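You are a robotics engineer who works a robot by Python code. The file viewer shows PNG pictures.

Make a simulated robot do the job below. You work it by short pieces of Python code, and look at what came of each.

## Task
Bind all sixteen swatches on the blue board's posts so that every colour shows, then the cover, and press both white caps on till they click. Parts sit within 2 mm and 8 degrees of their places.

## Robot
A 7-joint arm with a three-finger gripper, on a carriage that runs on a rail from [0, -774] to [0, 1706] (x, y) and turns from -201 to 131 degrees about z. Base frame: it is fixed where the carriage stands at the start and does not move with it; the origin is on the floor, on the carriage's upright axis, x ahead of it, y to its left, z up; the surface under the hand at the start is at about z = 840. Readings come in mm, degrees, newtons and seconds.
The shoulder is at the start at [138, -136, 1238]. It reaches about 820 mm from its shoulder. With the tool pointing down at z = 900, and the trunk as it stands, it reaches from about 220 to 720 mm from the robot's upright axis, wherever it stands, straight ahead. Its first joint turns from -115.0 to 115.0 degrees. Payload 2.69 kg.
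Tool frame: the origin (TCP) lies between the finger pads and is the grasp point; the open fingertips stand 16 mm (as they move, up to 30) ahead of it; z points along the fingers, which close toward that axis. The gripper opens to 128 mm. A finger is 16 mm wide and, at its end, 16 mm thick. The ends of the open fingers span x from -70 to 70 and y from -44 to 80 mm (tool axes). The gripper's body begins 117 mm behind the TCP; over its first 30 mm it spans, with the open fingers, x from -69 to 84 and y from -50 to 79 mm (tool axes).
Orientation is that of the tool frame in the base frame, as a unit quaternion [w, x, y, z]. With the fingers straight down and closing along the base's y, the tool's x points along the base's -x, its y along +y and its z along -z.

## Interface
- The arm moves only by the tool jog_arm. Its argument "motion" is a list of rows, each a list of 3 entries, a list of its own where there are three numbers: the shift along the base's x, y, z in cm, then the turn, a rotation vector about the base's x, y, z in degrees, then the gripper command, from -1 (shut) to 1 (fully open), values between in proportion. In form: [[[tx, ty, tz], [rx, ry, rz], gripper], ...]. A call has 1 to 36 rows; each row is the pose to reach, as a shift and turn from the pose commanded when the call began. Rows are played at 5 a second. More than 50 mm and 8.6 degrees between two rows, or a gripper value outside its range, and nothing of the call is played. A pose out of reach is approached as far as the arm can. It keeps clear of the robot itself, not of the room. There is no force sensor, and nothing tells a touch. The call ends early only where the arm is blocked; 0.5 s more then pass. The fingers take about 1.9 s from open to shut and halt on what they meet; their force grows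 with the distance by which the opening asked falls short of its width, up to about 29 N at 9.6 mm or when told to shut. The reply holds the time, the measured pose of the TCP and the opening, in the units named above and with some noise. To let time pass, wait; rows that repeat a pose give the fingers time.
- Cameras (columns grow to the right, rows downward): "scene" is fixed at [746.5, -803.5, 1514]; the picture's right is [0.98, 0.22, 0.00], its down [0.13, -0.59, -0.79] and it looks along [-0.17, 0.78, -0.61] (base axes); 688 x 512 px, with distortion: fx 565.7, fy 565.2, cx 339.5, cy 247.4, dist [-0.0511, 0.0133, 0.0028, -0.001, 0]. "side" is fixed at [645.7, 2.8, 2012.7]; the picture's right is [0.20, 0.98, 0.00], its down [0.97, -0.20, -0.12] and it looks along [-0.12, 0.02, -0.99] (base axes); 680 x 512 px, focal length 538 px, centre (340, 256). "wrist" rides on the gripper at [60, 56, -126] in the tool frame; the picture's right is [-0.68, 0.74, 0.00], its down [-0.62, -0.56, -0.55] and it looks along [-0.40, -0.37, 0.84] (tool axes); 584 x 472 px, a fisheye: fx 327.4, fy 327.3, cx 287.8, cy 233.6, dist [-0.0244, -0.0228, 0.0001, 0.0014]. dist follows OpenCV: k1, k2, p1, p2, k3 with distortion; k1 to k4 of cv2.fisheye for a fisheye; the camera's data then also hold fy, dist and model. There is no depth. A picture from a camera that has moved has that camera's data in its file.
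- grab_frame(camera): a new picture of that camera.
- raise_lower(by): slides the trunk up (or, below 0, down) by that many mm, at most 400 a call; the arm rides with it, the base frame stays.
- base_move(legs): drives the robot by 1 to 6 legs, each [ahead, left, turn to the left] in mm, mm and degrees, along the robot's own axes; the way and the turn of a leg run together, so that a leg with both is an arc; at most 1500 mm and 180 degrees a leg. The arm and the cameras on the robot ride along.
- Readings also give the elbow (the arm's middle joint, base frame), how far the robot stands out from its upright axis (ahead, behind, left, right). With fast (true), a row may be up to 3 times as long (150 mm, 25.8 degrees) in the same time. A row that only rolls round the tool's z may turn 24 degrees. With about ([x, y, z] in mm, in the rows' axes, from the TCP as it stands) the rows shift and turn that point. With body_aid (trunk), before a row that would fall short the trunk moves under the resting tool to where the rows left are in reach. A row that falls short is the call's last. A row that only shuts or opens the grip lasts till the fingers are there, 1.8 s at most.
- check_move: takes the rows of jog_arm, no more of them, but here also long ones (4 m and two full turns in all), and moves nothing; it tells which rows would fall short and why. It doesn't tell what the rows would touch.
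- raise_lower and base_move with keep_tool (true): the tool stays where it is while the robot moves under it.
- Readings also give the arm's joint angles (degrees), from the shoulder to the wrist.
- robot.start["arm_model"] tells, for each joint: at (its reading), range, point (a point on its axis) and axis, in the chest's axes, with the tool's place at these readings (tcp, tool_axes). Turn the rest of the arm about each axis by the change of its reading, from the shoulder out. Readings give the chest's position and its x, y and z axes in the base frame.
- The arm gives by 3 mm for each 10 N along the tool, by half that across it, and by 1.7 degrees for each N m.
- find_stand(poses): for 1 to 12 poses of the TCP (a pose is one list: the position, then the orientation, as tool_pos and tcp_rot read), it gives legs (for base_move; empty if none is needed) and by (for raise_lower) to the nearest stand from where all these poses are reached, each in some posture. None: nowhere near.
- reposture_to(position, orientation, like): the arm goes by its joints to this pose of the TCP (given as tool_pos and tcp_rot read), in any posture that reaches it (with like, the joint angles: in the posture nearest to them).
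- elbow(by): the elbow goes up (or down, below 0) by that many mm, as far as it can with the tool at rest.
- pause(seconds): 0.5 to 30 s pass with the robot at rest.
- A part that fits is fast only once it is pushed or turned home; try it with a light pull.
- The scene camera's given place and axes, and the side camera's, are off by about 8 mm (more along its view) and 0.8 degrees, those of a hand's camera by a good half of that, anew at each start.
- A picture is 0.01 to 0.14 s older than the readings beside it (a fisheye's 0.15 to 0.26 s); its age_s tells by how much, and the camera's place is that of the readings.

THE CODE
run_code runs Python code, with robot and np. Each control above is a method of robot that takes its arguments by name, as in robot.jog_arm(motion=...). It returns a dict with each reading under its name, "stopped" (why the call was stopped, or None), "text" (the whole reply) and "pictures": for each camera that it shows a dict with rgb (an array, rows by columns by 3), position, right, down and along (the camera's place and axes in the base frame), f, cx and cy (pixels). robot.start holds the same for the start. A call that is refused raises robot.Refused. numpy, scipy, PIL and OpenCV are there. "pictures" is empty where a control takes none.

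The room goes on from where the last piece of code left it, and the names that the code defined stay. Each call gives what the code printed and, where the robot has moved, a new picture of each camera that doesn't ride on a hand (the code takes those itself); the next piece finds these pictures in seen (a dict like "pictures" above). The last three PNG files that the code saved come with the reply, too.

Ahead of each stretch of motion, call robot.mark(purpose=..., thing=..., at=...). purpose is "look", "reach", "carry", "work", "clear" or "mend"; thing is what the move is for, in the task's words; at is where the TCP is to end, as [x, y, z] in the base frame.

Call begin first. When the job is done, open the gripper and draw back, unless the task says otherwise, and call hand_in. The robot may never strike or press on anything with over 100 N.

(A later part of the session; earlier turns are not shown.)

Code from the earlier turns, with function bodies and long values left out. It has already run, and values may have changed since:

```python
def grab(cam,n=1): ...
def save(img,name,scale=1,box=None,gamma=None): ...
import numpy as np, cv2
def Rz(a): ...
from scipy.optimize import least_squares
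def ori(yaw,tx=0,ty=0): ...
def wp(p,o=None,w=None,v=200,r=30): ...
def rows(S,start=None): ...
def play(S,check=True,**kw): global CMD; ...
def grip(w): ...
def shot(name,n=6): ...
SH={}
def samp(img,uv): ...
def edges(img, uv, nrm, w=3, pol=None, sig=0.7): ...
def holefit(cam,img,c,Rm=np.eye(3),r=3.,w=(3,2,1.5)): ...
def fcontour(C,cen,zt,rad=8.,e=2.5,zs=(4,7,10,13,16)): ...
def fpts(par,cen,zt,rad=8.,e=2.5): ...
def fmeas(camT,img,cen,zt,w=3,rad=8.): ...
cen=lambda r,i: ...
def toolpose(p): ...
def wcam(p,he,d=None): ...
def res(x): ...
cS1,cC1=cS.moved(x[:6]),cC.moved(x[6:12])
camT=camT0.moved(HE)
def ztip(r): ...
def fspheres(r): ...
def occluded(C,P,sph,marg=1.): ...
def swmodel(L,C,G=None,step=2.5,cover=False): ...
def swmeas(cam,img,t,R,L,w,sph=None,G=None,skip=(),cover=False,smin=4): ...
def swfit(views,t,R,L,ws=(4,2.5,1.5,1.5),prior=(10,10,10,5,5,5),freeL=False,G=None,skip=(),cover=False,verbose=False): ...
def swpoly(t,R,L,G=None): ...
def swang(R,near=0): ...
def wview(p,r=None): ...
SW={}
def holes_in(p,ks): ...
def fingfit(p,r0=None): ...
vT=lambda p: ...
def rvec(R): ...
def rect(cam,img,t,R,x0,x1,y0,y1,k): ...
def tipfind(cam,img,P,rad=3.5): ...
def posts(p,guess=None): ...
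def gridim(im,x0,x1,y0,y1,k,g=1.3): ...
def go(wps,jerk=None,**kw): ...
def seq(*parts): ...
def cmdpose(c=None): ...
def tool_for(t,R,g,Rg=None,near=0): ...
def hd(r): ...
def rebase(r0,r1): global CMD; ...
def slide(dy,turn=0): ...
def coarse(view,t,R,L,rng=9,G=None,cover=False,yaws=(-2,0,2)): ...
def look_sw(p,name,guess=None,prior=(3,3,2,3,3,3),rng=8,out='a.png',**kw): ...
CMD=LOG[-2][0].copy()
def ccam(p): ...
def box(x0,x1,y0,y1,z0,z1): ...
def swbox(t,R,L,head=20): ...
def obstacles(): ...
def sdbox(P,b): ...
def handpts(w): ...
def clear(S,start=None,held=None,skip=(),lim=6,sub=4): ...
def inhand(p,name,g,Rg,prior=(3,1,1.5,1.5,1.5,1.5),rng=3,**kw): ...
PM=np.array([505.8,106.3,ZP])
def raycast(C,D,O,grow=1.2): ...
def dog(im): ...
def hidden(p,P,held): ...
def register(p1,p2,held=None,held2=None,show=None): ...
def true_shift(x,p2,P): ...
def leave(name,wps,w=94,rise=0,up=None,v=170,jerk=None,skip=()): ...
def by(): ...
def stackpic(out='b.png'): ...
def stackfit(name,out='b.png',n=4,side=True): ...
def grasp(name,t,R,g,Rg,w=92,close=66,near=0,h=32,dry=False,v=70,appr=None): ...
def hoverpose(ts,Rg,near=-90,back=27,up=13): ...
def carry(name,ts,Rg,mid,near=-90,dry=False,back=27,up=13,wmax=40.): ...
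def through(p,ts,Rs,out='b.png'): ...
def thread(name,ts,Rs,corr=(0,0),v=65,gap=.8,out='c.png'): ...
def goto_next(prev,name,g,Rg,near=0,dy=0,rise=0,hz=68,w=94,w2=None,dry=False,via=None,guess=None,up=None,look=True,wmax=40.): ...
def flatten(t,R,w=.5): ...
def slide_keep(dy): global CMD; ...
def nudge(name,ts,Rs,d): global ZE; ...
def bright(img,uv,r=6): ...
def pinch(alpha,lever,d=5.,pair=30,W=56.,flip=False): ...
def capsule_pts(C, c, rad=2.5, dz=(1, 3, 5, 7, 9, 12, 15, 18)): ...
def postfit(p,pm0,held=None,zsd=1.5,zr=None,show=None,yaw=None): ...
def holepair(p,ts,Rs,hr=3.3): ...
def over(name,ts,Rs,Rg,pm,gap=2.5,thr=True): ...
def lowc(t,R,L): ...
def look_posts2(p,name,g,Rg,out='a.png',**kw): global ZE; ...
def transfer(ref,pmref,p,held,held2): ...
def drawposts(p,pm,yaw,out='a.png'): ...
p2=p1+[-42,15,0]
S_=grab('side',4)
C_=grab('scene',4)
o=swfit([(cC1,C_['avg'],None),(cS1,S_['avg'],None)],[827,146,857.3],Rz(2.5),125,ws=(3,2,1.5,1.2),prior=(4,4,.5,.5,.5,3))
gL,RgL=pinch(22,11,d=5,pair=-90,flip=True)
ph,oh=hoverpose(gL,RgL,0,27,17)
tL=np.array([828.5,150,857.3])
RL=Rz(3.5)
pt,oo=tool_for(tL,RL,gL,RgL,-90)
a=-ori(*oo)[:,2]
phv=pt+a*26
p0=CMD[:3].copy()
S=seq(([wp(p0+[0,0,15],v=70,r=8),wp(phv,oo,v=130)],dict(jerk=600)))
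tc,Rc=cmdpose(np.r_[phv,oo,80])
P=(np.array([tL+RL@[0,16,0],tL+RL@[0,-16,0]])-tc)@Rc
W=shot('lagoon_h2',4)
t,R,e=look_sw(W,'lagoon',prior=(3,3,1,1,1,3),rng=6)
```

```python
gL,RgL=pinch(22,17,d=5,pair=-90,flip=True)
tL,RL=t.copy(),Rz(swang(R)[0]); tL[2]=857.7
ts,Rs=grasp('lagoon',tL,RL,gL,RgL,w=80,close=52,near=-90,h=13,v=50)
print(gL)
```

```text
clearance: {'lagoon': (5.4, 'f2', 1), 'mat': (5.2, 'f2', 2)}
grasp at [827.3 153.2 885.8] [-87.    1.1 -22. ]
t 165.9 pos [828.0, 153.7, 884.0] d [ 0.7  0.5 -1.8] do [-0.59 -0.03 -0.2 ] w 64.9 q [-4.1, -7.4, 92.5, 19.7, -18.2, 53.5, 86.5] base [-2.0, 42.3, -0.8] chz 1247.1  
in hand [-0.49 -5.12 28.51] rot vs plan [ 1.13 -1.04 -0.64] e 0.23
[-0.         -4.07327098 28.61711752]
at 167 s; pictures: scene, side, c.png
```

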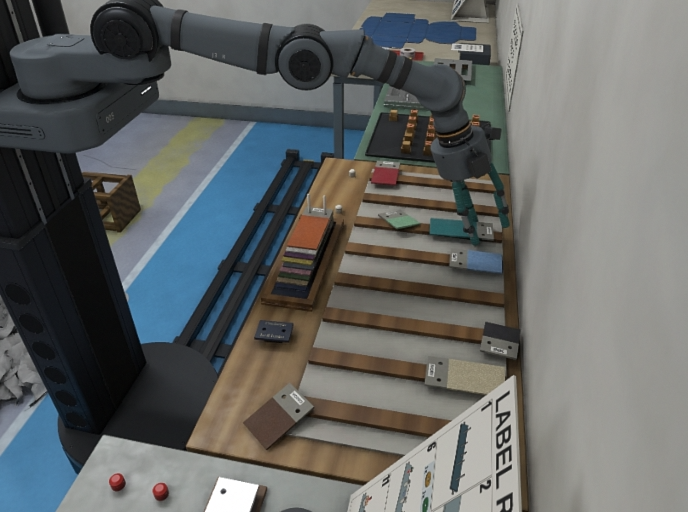

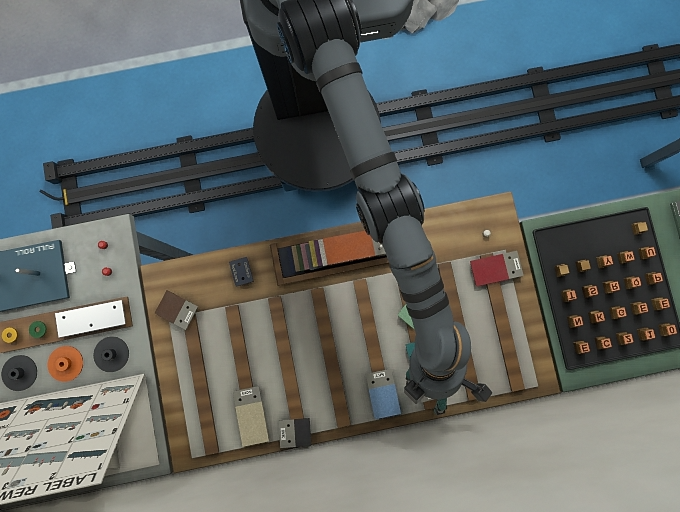

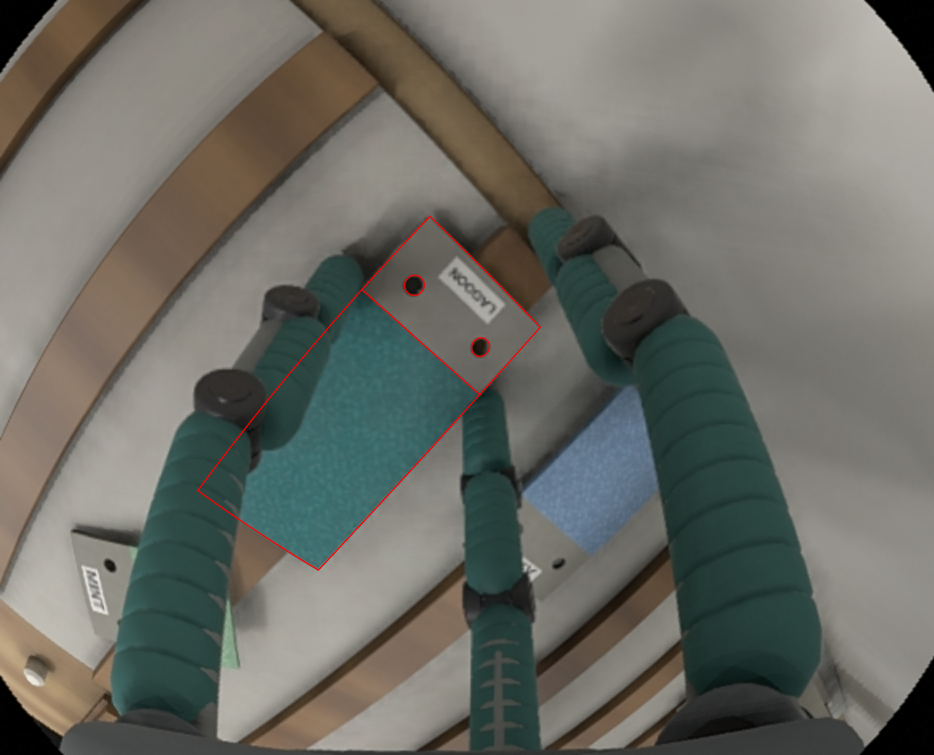

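```python
def vis_posts(ts,Rg,L,near,back,up,w=66):
    ph,oh=hoverpose(ts,Rg,near,back,up); t,R=cmdpose(np.r_[ph,oh,w]); out=[]
    for s in(1,-1):
        P=np.array([PM+[16*s,0,-z] for z in(-1,3,8,14)]); Pt=(P-t)@R; m=occluded(camT.pos,Pt,fspheres(w/2+8),3.5)
        d=Pt-camT.pos; Ln=np.linalg.norm(d,axis=1); m2=raycast(camT.pos,d/Ln[:,None],{'h':swbox(ts,Rg,L)},3.)[0]<Ln
        out.append(''.join('F' if a else 'S' if b else '.' for a,b in zip(m,m2)))
    return out
for back in (22,24,27,30,34):
    print(back,[vis_posts(ts,RgL,125,0,back,up) for up in (9,13,17)])
p1=CMD[:3].copy(); o1=CMD[3:6].copy()
mid=lambda ph,oh:[wp(p1+[-10,0,55],v=130,r=40),wp(ph+[40,-15,8],oh+[-10,-3,0],v=220,r=35)]
S=carry('lagoon',ts,RgL,mid,near=0,dry=True,back=27,up=13)
print(S.round(0))
```

```text
22 [['SSSS', 'SSSS'], ['SSSS', 'SSSS'], ['SSSS', 'SSSS']]
24 [['SSSS', 'SSSS'], ['SSSS', 'SSSS'], ['SSSS', 'SSSS']]
27 [['...S', '...S'], ['...S', '...S'], ['..SS', '..SS']]
30 [['....', '....'], ['....', '....'], ['....', '....']]
34 [['FF..', '....'], ['F...', '....'], ['....', '....']]
clearance: {}
17 rows
every row is in reach
[[826. 153. 894. -87.   1. -22.  52.]
 [820. 153. 917. -87.   1. -22.  52.]
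 [801. 147. 940. -82.   2. -21.  52.]
 [774. 138. 946. -75.   4. -19.  52.]
 [748. 129. 950. -68.   6. -16.  52.]
 [722. 120. 953. -60.   7. -14.  52.]
 [696. 111. 956. -53.   9. -12.  52.]
 [670. 102. 960. -45.  11. -10.  52.]
 [644.  93. 963. -38.  13.  -8.  52.]
 [618.  84. 966. -31.  14.  -6.  52.]
 [592.  75. 970. -23.  16.  -4.  52.]
 [566.  66. 973. -16.  18.  -2.  52.]
 [539.  64. 973.  -8.  20.  -0.  52.]
 [520.  68. 970.  -4.  21.  -0.  52.]
 [510.  72. 969.  -1.  22.  -0.  52.]
 [506.  73. 968.  -0.  22.  -0.  52.]
 [505.  73. 968.   0.  22.  -0.  52.]]
at 169 s; pictures: scene, side
```

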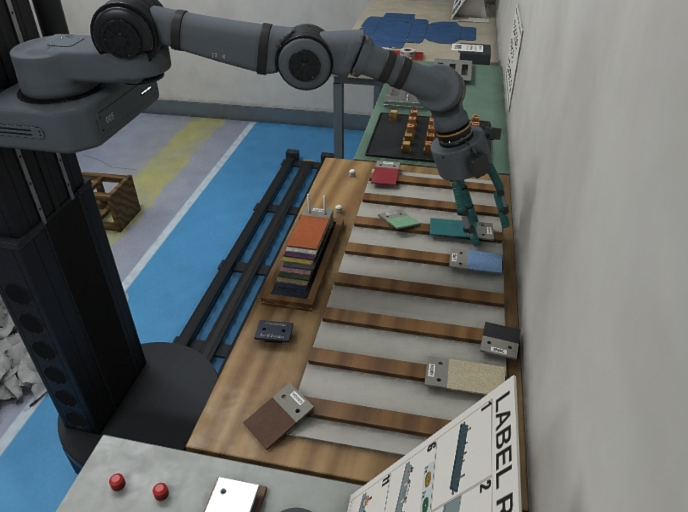

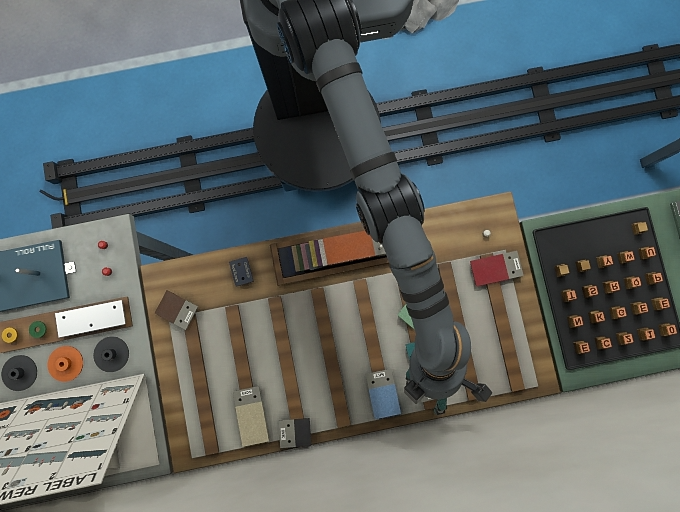

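```python
ts,Rs,pm,py=carry('lagoon',ts,RgL,mid,near=0,back=30,up=14)
save(SH['lagoon_p']['avg'],'b.png',2,gamma=.8)
```

```text
clearance: {}
17 rows
t 172.6 pos [505.3, 68.5, 967.3] d [-0.  -1.9 -1.2] do [-0.35  0.26 -0.07] w 64.9 q [78.0, -88.8, 52.8, 89.5, 24.1, 45.6, -29.9] base [-2.0, 42.3, -0.8] chz 1242.9  
in hand [-0.26 -5.09 28.27] rot vs plan [ 0.91 -1.34 -0.9 ] e 0.22
by holes [-0.09 -5.08 27.93] [-0.02  3.23  3.42]
postfit [503.89 107.85 933.57   2.46  87.37] sd [0.27 0.2  0.82 0.06 0.3 ] n [20, 26] e 0.42
z prior 928.6 | holes [505.49  76.18 940.59] [90.33 -0.9  -1.58]
at 174 s; pictures: scene, side, a.png, b.png
```

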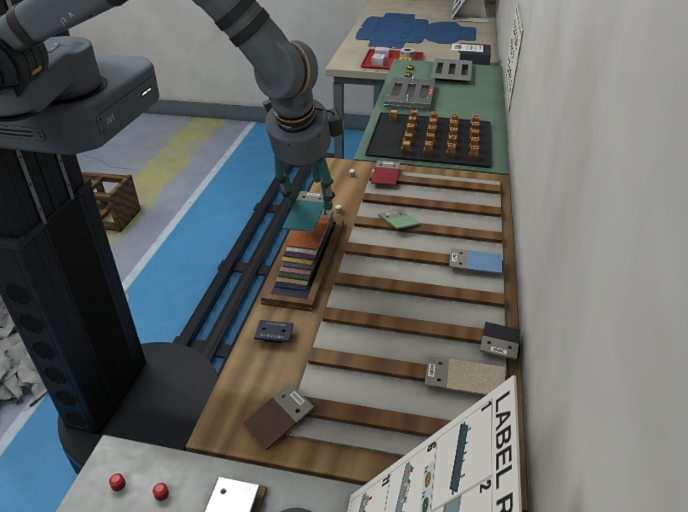

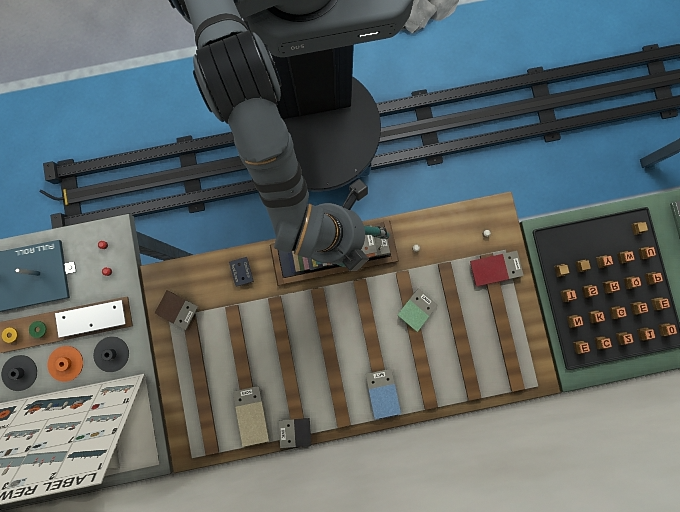

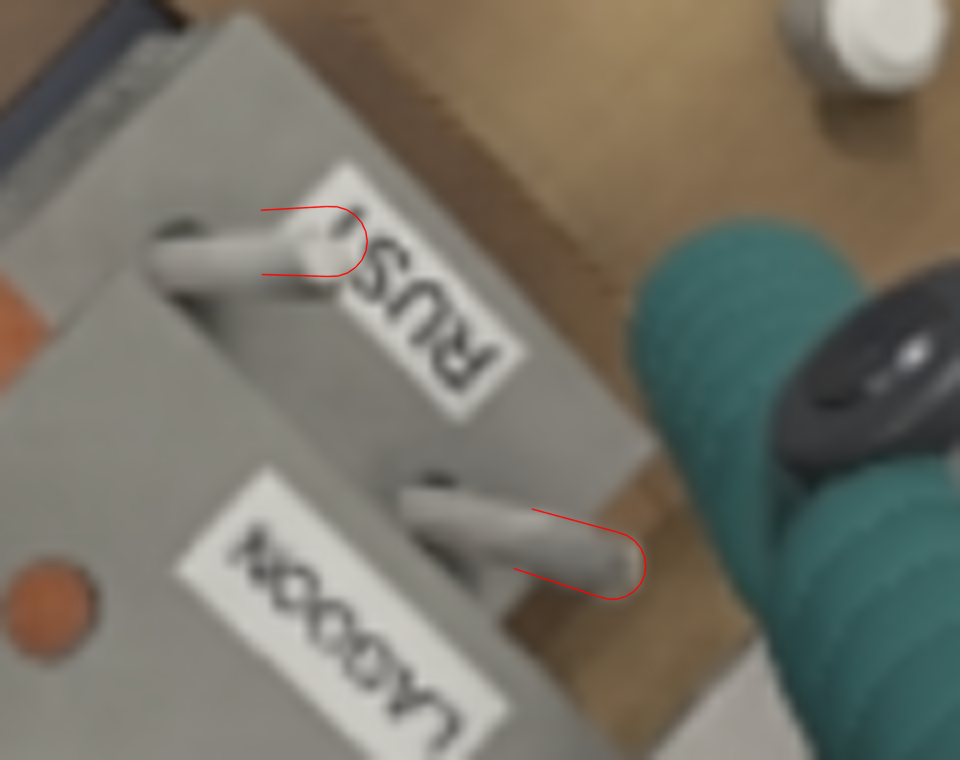

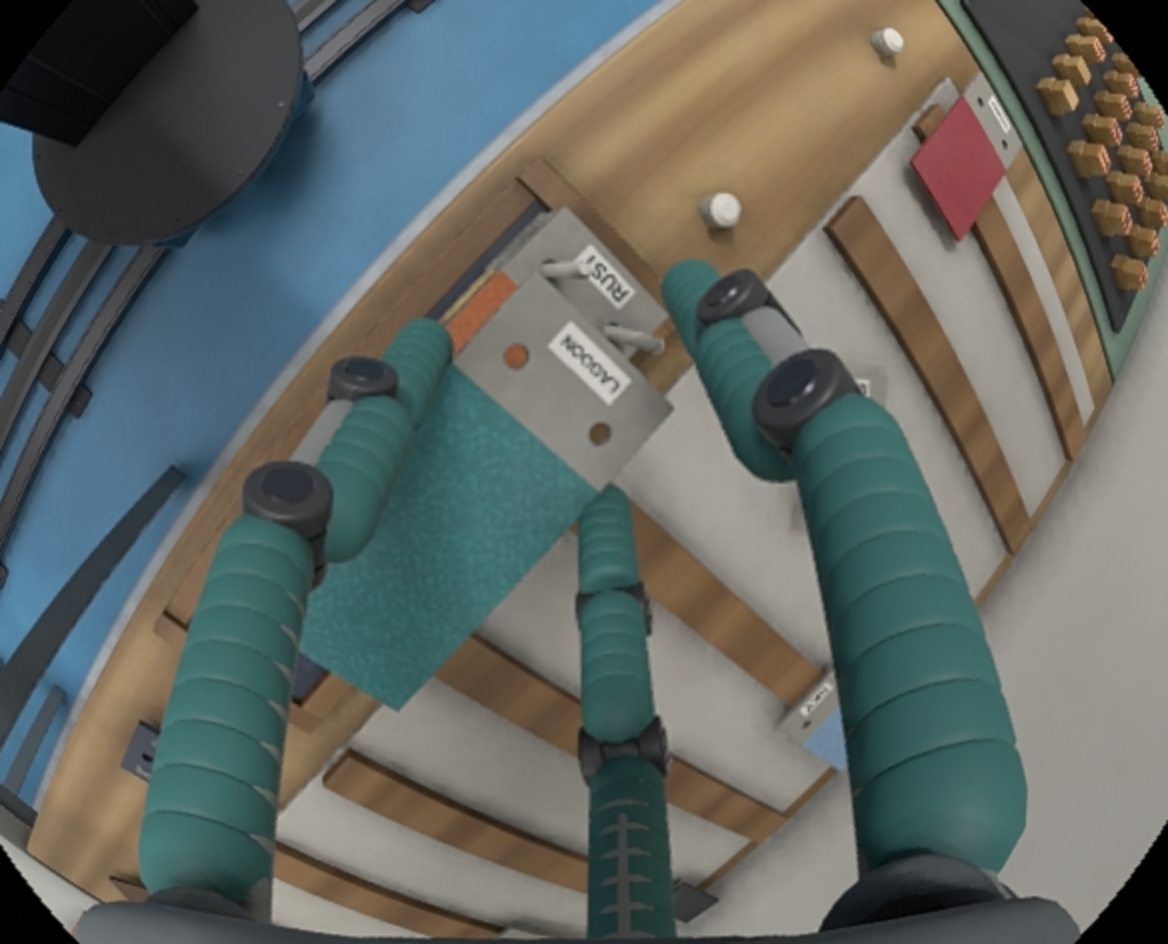

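```python
W=SH['lagoon_p']; c=ccam(W)
# cross-check: top swatch on the stack
tc,Rc=cmdpose(W['cmd'])
def postfit1(p,s,c0,held,z,dz=(1,3,5,7,9,12,15,18,22,26,30),tip=True):
    c=ccam(p); x=np.array(c0[:2],float)
    for w in (4,3,2,1.5):
        cs=np.r_[x,z-2.5]; P,N,T=capsule_pts(c.pos,cs,2.5,dz); Pw=cs+P; uv=c.proj(Pw); tg=c.proj(Pw+.01*T)-uv; m=np.stack([tg[:,1],-tg[:,0]],1); m/=np.linalg.norm(m,axis=1,keepdims=True)
        off,st=edges(p['avg'],uv,m,w); ok=st>5
        if not tip: ok[:11]=False
        q=uv+off[:,None]*m; x0=x.copy()
        x=least_squares(lambda x:np.r_[((c.proj(np.r_[x,z-2.5]+P)-q)*m).sum(1)[ok]/.35,(x-c0[:2])/3],x,loss='cauchy',f_scale=1.5).x
    return x
for z in (926.5,928.6,931):
    b=postfit1(W,-1,np.array([522,107.5]),None,z); print(z,b.round(2))
uvA=np.array([330,262])/8; uvB=np.array([612,568])/8
m=c.proj(pm).astype(int); off=np.array([m[0]-60,m[1]-50])-.5+.5/8
for z in (924,926,928): print(z,c.onz(uvA+off,z).round(1),c.onz(uvB+off,z).round(1))
save(W['avg'],'b.png',12,(m[0]-48,m[1]-40,m[0]+32,m[1]+35),gamma=1.3)
```

```text
926.5 [522.77 108.66]
928.6 [521.92 108.18]
931 [520.94 107.63]
924 [490.5 109.  924. ] [522.9 108.5 924. ]
926 [490.  108.6 926. ] [522.1 108.1 926. ]
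928 [489.6 108.1 928. ] [521.3 107.7 928. ]
at 174 s; pictures: b.png
```

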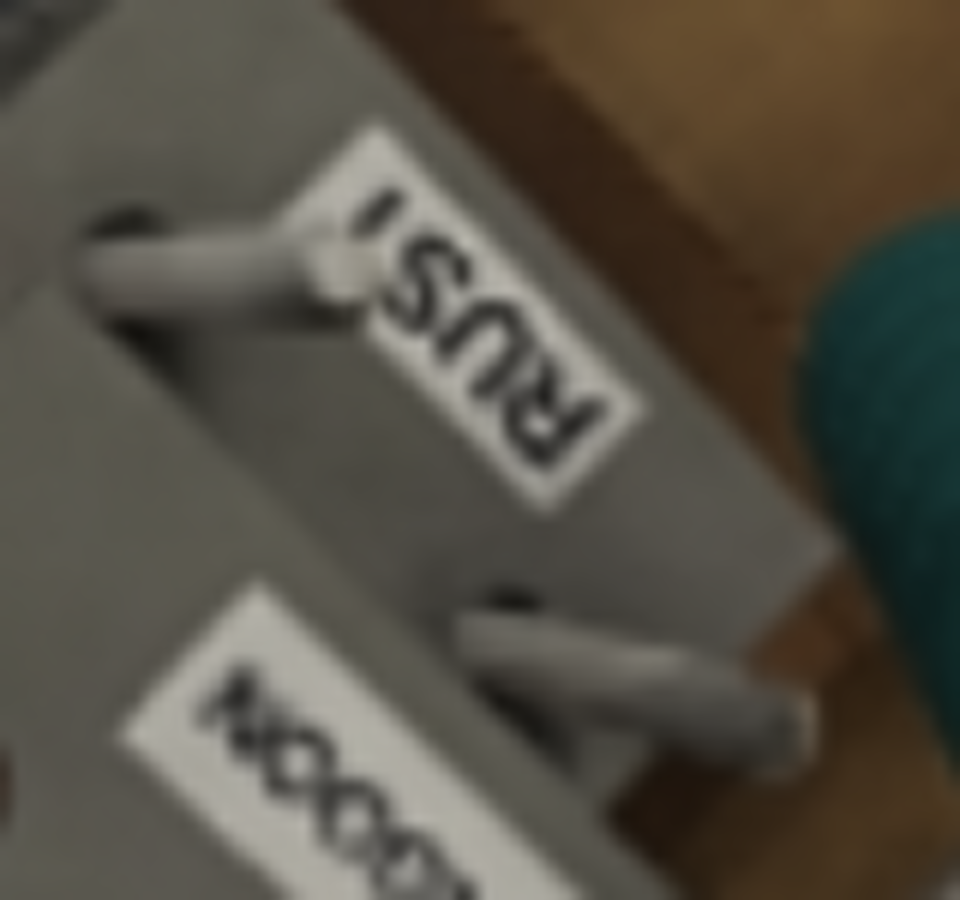

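```python
pm=np.array([505.9,108.3,928.6]); ZE=pm[2]; drawposts(W,pm,89.5)
Rg=RgL@Rz(.7)
robot.mark(purpose='carry',thing='lagoon swatch',at=[505.5,101,915.])
e=over('lagoon',ts,Rs,Rg,pm,thr=False)
```

```text
step [ 0.3 32.1 -5.5]
t 175.5 pos [505.3, 101.8, 962.5] d [-0.4 -0.7 -0.6] do [-0.35  0.26  0.06] w 64.9 q [75.7, -90.9, 53.5, 89.5, 26.3, 42.9, -26.0] base [-2.0, 42.3, -0.8] chz 1242.9  
hand off by [-1.14  0.75 -0.03] turn [-0.08 -0.31  0.15] 2204
at 177 s; pictures: scene, side, a.png, b.png
```

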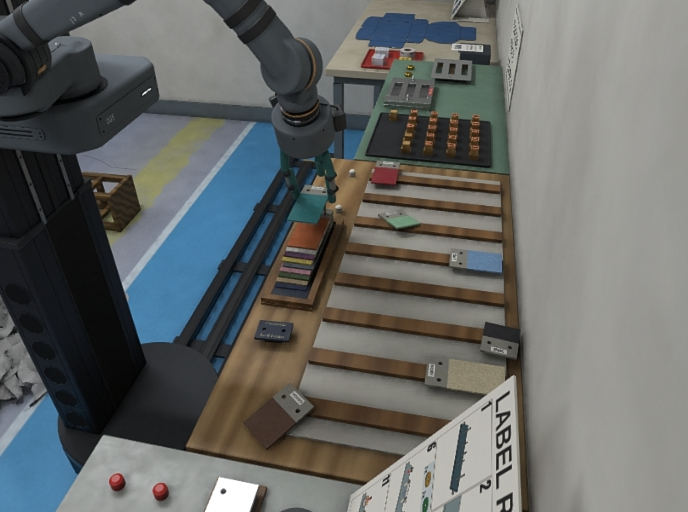

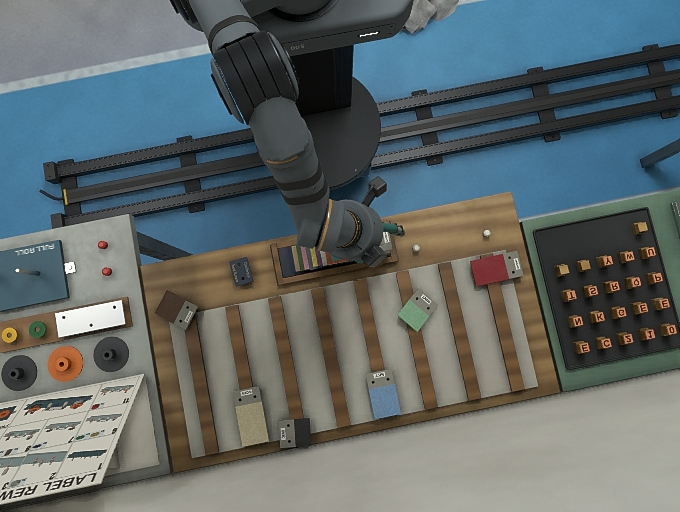

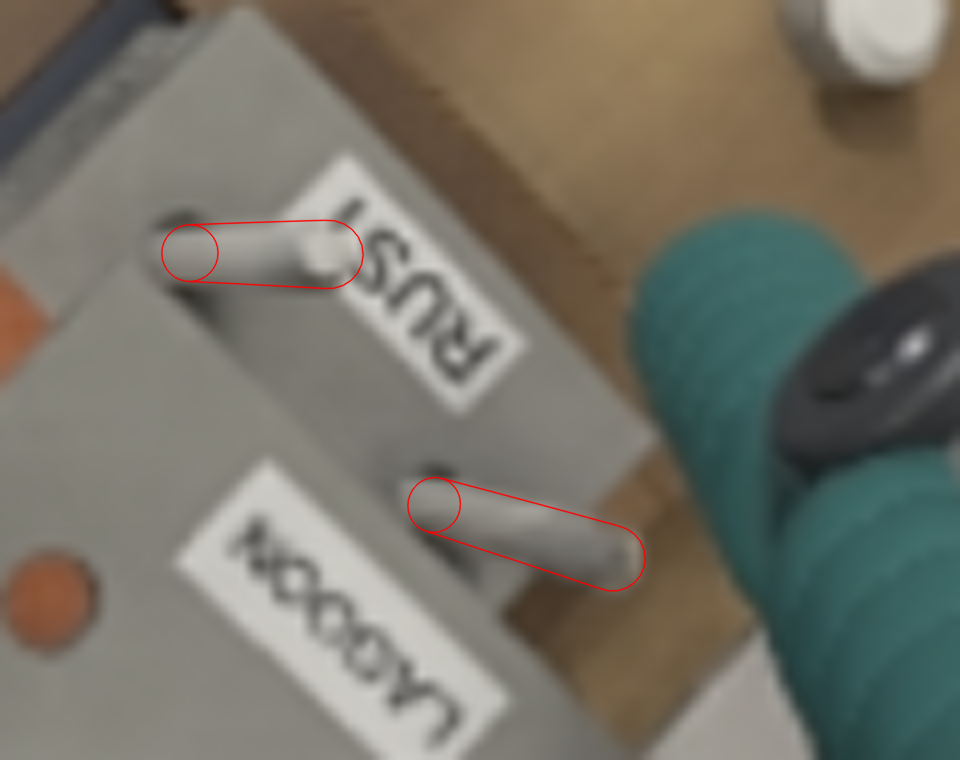

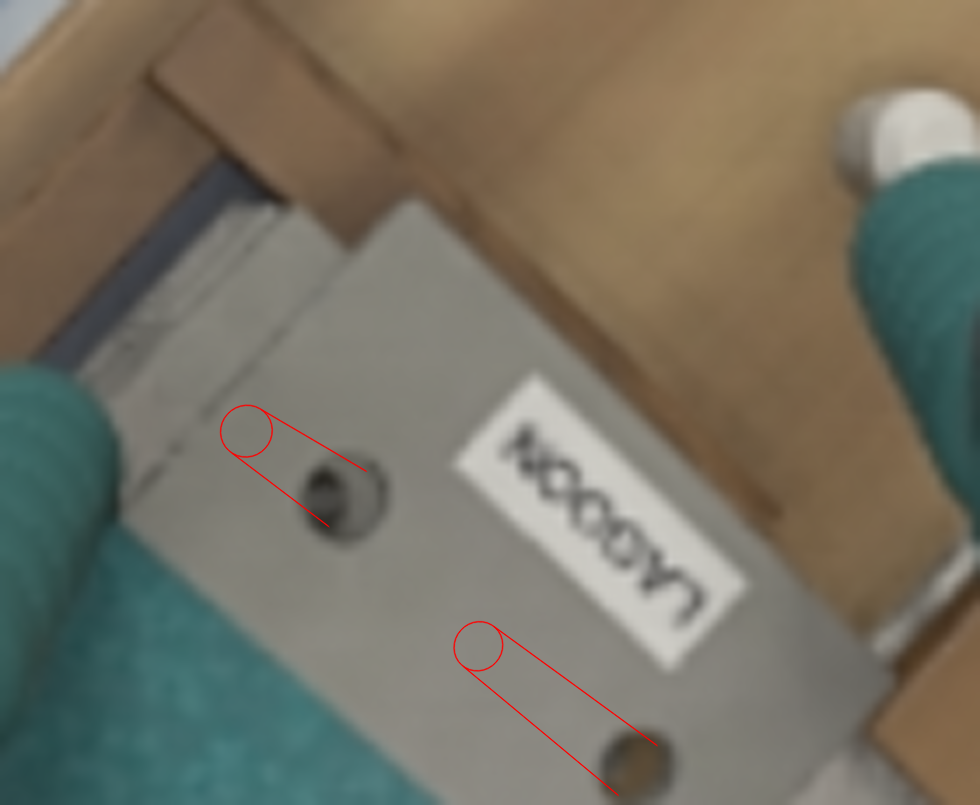

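```python
ZE-=e[2]*.7
sl=thread('lagoon',ts,Rs,(-e[0],-e[1]),v=55)
```

```text
t 178.5 pos [507.6, 100.5, 923.4] d [ 0.8 -1.2 -0.1] do [-0.23  0.26  0.09] w 64.9 q [77.6, -92.6, 60.9, 85.3, 29.8, 40.2, -28.8] base [-2.0, 42.3, -0.8] chz 1245.8  
in hand [-0.24 -5.01 28.08] rot vs plan [-0.13  0.72  0.27] e 0.16
slip [-0.1  0.1 -0. ]
at 179 s; pictures: scene, side, c.png
```

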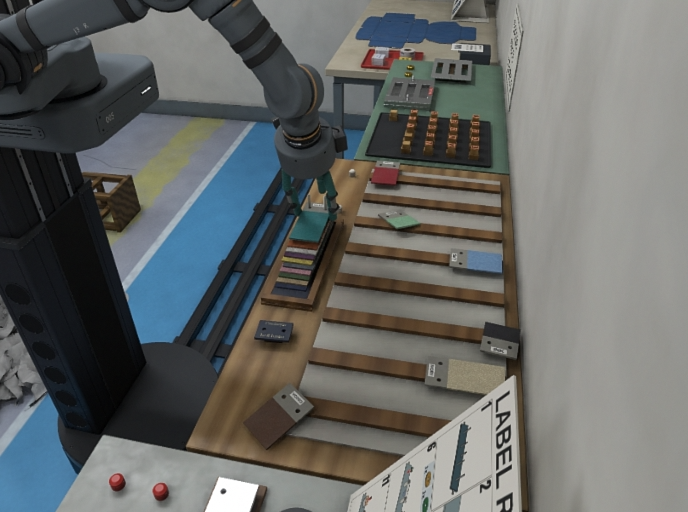

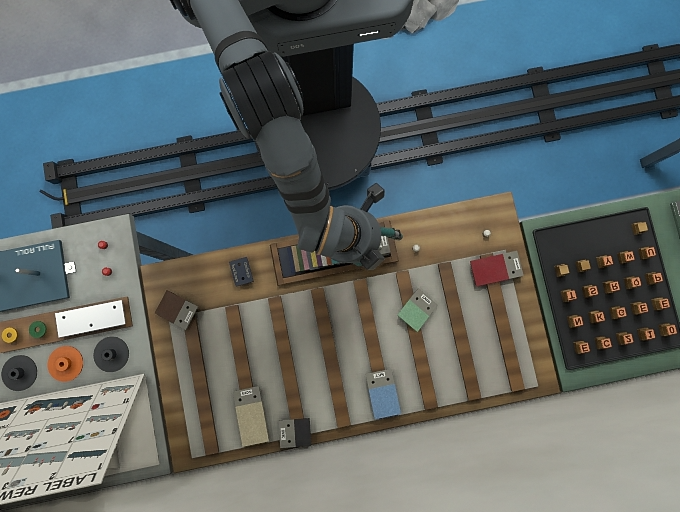

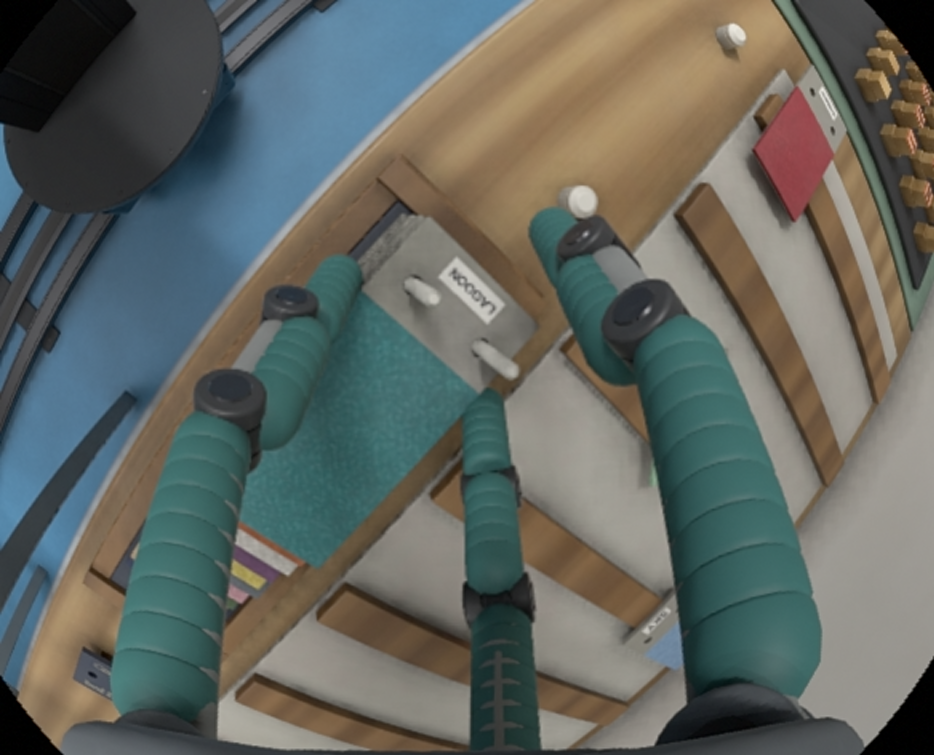

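```python
def reach(pt,o,w=80):
    S=np.array([np.r_[CMD[:2],CMD[2]+50,CMD[3:]],np.r_[pt+[0,0,60],o,w],np.r_[pt,o,w]])
    return robot.check_move(motion=rows(S))['text']
for al in (18,20,22,24,26,28):
    g,Rg=pinch(al,6); pt,o=tool_for(*SW['ivory'],g,Rg,0); print(al,pt.round(0),o.round(0),reach(pt,o)[:230])
```

```text
18 [ 791. -229.  885.] [ 30.  -0. -18.] would fall short: row 2, 3 (row 2: the arm is stretched; short by 30.0 mm and 3.0 degrees; no clear posture reaches the last pose from here; it does with the tool turned by [-12.0, -7.0, -4.0] degrees about the base axes; with bod
20 [ 790. -229.  885.] [ 30.  -0. -20.] would fall short: row 2, 3 (row 2: the arm is stretched; short by 13.0 mm and 1.0 degrees; no clear posture reaches the last pose from here; it does with the tool turned by [-12.0, -7.0, -4.0] degrees about the base axes; with bod
22 [ 789. -229.  885.] [ 30.  -0. -22.] would fall short: row 3 (row 3: the arm can't take that pose from this posture; short by 40.0 mm and 0.0 degrees; the last pose is in reach with the trunk moved by -50.0 mm; with body_aid the robot looks for a place from which the
24 [ 788. -229.  886.] [ 30.  -0. -24.] every row is in reach
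26 [ 787. -229.  886.] [ 30.  -0. -26.] every row is in reach
28 [ 786. -229.  886.] [ 30.  -0. -28.] every row is in reach
at 182 s; pictures: scene, side
```

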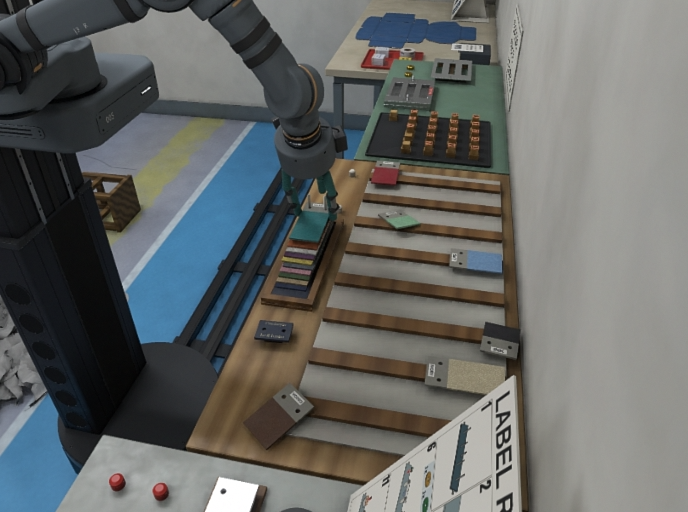

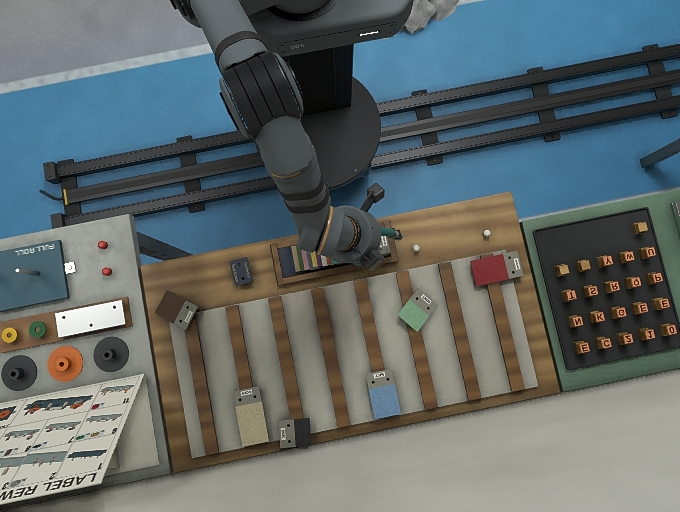

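```python
gI,RgI=pinch(26,9)
t,R,e=goto_next('lagoon','ivory',gI,RgI,near=0,w=80,hz=45,up=982)
o=stackfit('lagoon',side=False)
```

```text
clearance: {}
17 rows; target [ 790.  -229.4  886. ] [ 29.9  -0.  -26. ]
t 184.9 pos [507.6, 100.4, 923.7] d [ 0.8 -1.3  0.2] do [-0.23  0.26  0.09] w 79.7 q [77.6, -92.6, 60.8, 85.4, 29.8, 40.1, -28.7] base [-2.0, 42.3, -0.8] chz 1245.8  
t 188.6 pos [769.0, -228.9, 925.0] d [-1.3  0.5 -1.4] do [-0.41  0.17  0.09] w 79.8 q [50.9, -34.7, 81.4, 37.1, 1.3, 43.3, -66.1] base [-2.0, 42.3, -0.8] chz 1249.6  
ivory seen [ 776.45 -231.07  857.74] [180.22  -0.61  -0.19] moved [ 3.4 -1.7  0.4] e 0.34
lagoon on stack [506.1 106.5 887.9] [91.13 -2.33  0.04] expected z 888.2 e 0.18
at 189 s; pictures: scene, side, a.png, b.png
```

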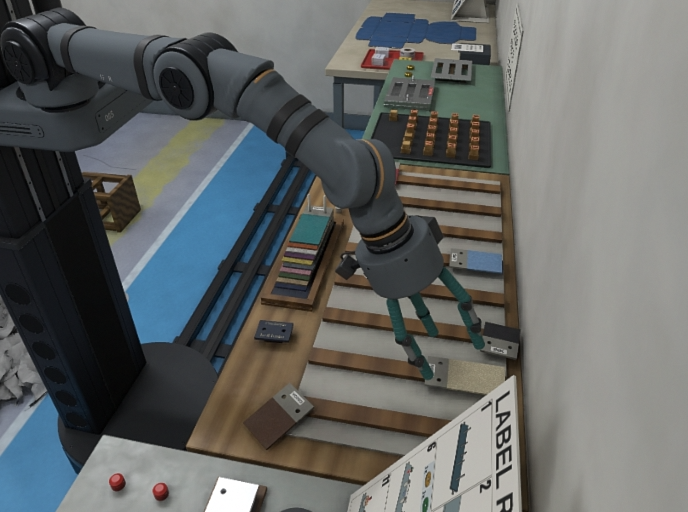

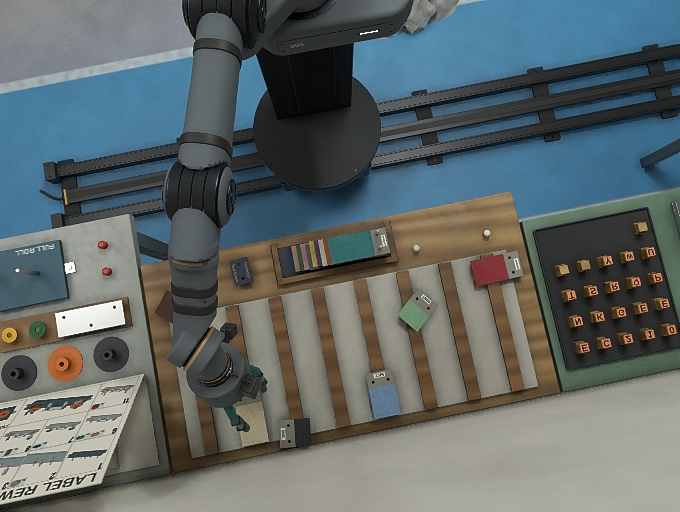

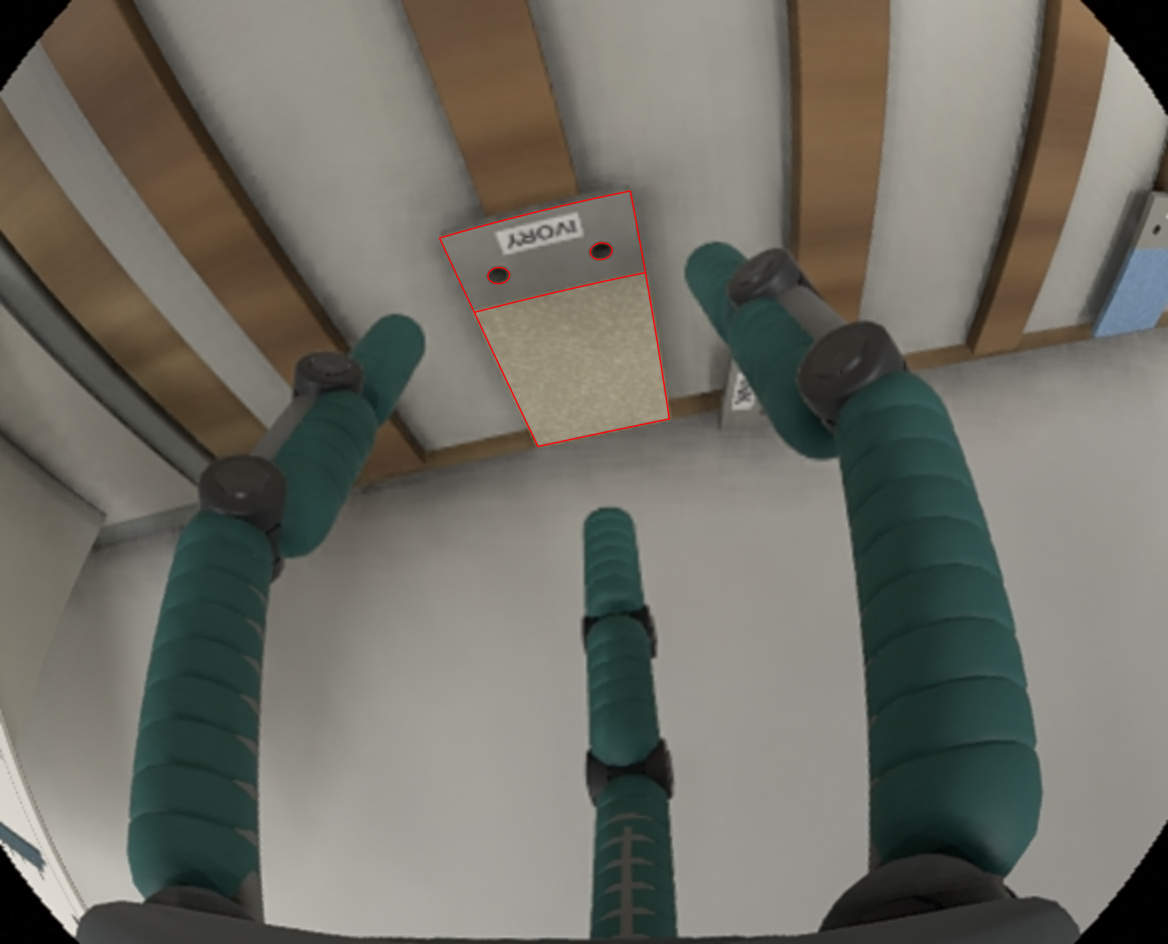

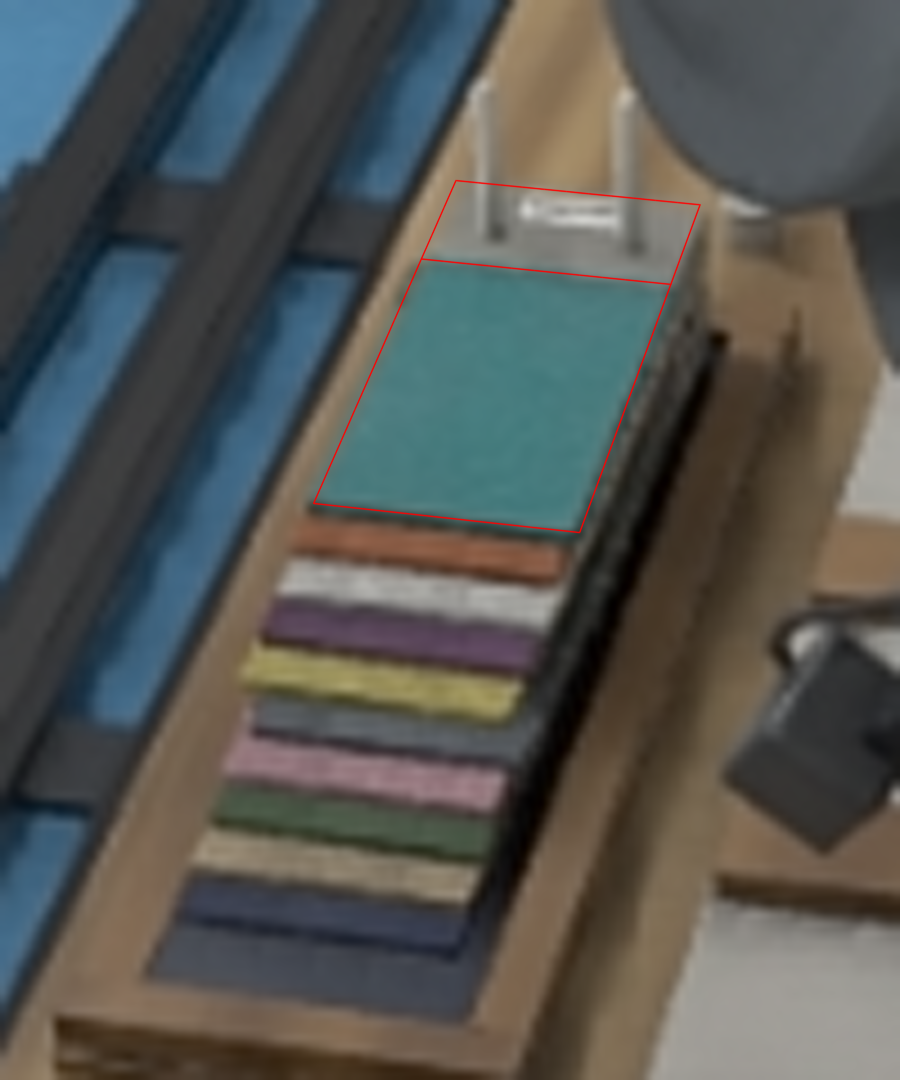

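```python
tI,RI=t.copy(),Rz(swang(R,180)[0]); tI[2]=857.9
ts,Rs=grasp('ivory',tI,RI,gI,RgI,w=80,close=52,near=0,h=20,v=55); print(gI)
for back in (16,20,24): print(back,[vis_posts(ts,RgI,115,-60,back,up) for up in (12,17)])
p1=CMD[:3].copy()
mid=lambda ph,oh:[wp(p1+[-10,4,55],v=130,r=40),wp(ph+[18,-40,5],oh+[10,0,0],v=220,r=35)]
S=carry('ivory',ts,RgI,mid,near=-60,dry=True,back=20,up=17)
```

```text
clearance: {'ivory': (5.6, 'f2', 3), 'mat': (4.9, 'f1', 3)}
grasp at [ 793.4 -231.   886.6] [ 30.2   0.1 -26. ]
t 190.6 pos [791.4, -231.0, 887.1] d [-2.   0.   0.5] do [-0.24  0.36  0.15] w 66.5 q [27.8, -5.5, 94.2, 18.1, 1.0, 52.2, -75.2] base [-2.0, 42.3, -0.8] chz 1249.6  
in hand [24.73 14.17 18.68] rot vs plan [ 0.54  0.16 -0.24] e 0.41
[24.07292011 13.89850691 18.36024473]
16 [['S...', 'S...'], ['....', '....']]
20 [['....', '....'], ['....', '....']]
24 [['....', '....'], ['....', '....']]
clearance: {}
18 rows
every row is in reach
at 191 s; pictures: scene, side, c.png
```

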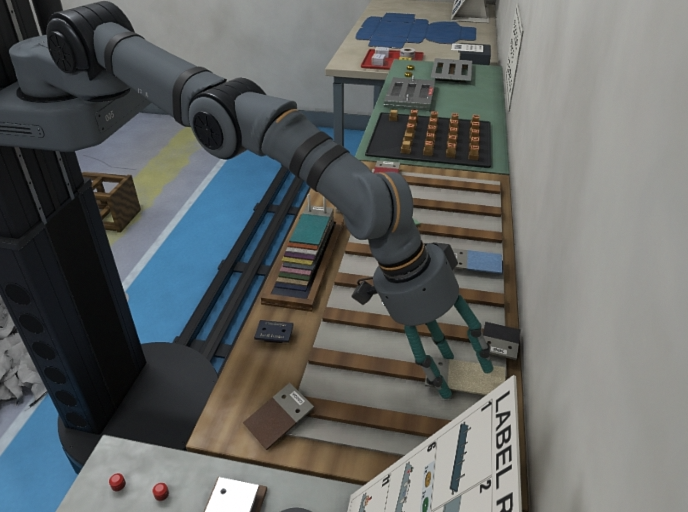

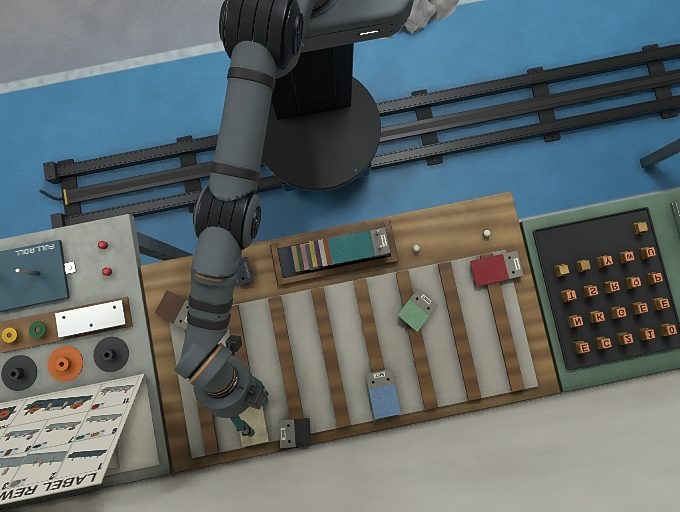

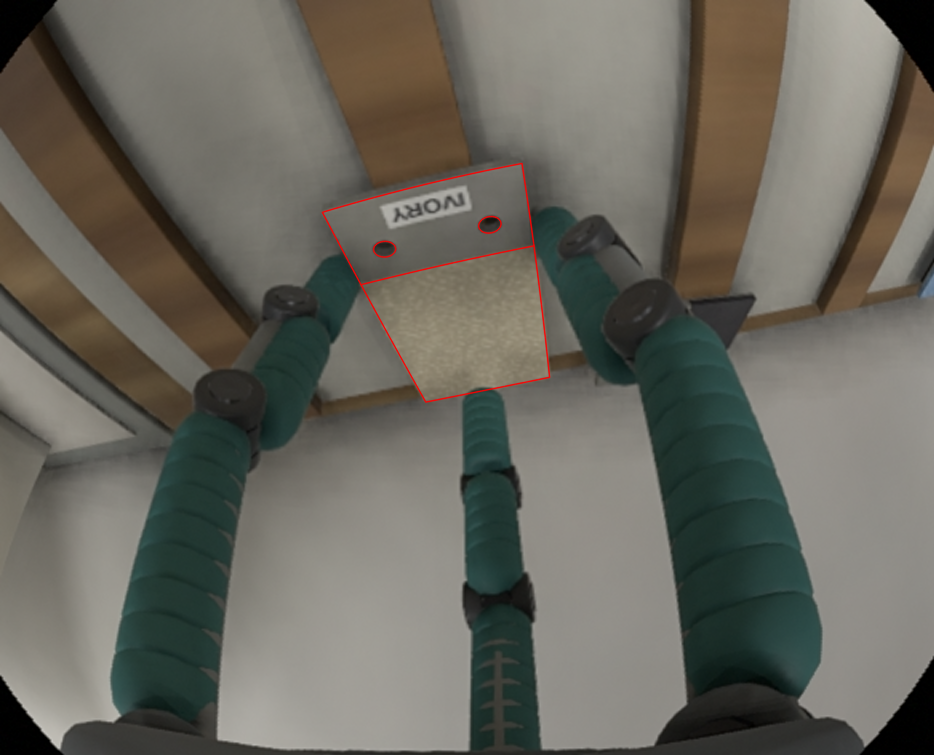

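```python
ts,Rs,pm,py=carry('ivory',ts,RgI,mid,near=-60,back=19,up=15)
```

```text
clearance: {}
18 rows
t 194.6 pos [504.2, 70.1, 969.5] d [-1.7  0.2 -1. ] do [-0.39  0.06  0.25] w 66.5 q [60.7, -99.3, 62.3, 68.9, -44.5, 79.3, 87.6] base [-2.0, 42.3, -0.8] chz 1246.3  
in hand [24.88 14.21 18.52] rot vs plan [ 0.72  0.31 -0.25] e 0.37
by holes [25.13 14.45 17.82] [-0.17  3.28  3.21]
postfit [506.46 104.39 926.36   2.61  85.9 ] sd [0.04 0.19 0.31 0.03 0.33] n [23, 27] e 0.12
z prior 928.4 | holes [505.81  87.81 941.52] [89.88 -0.09  0.81]
at 195 s; pictures: scene, side, a.png
```

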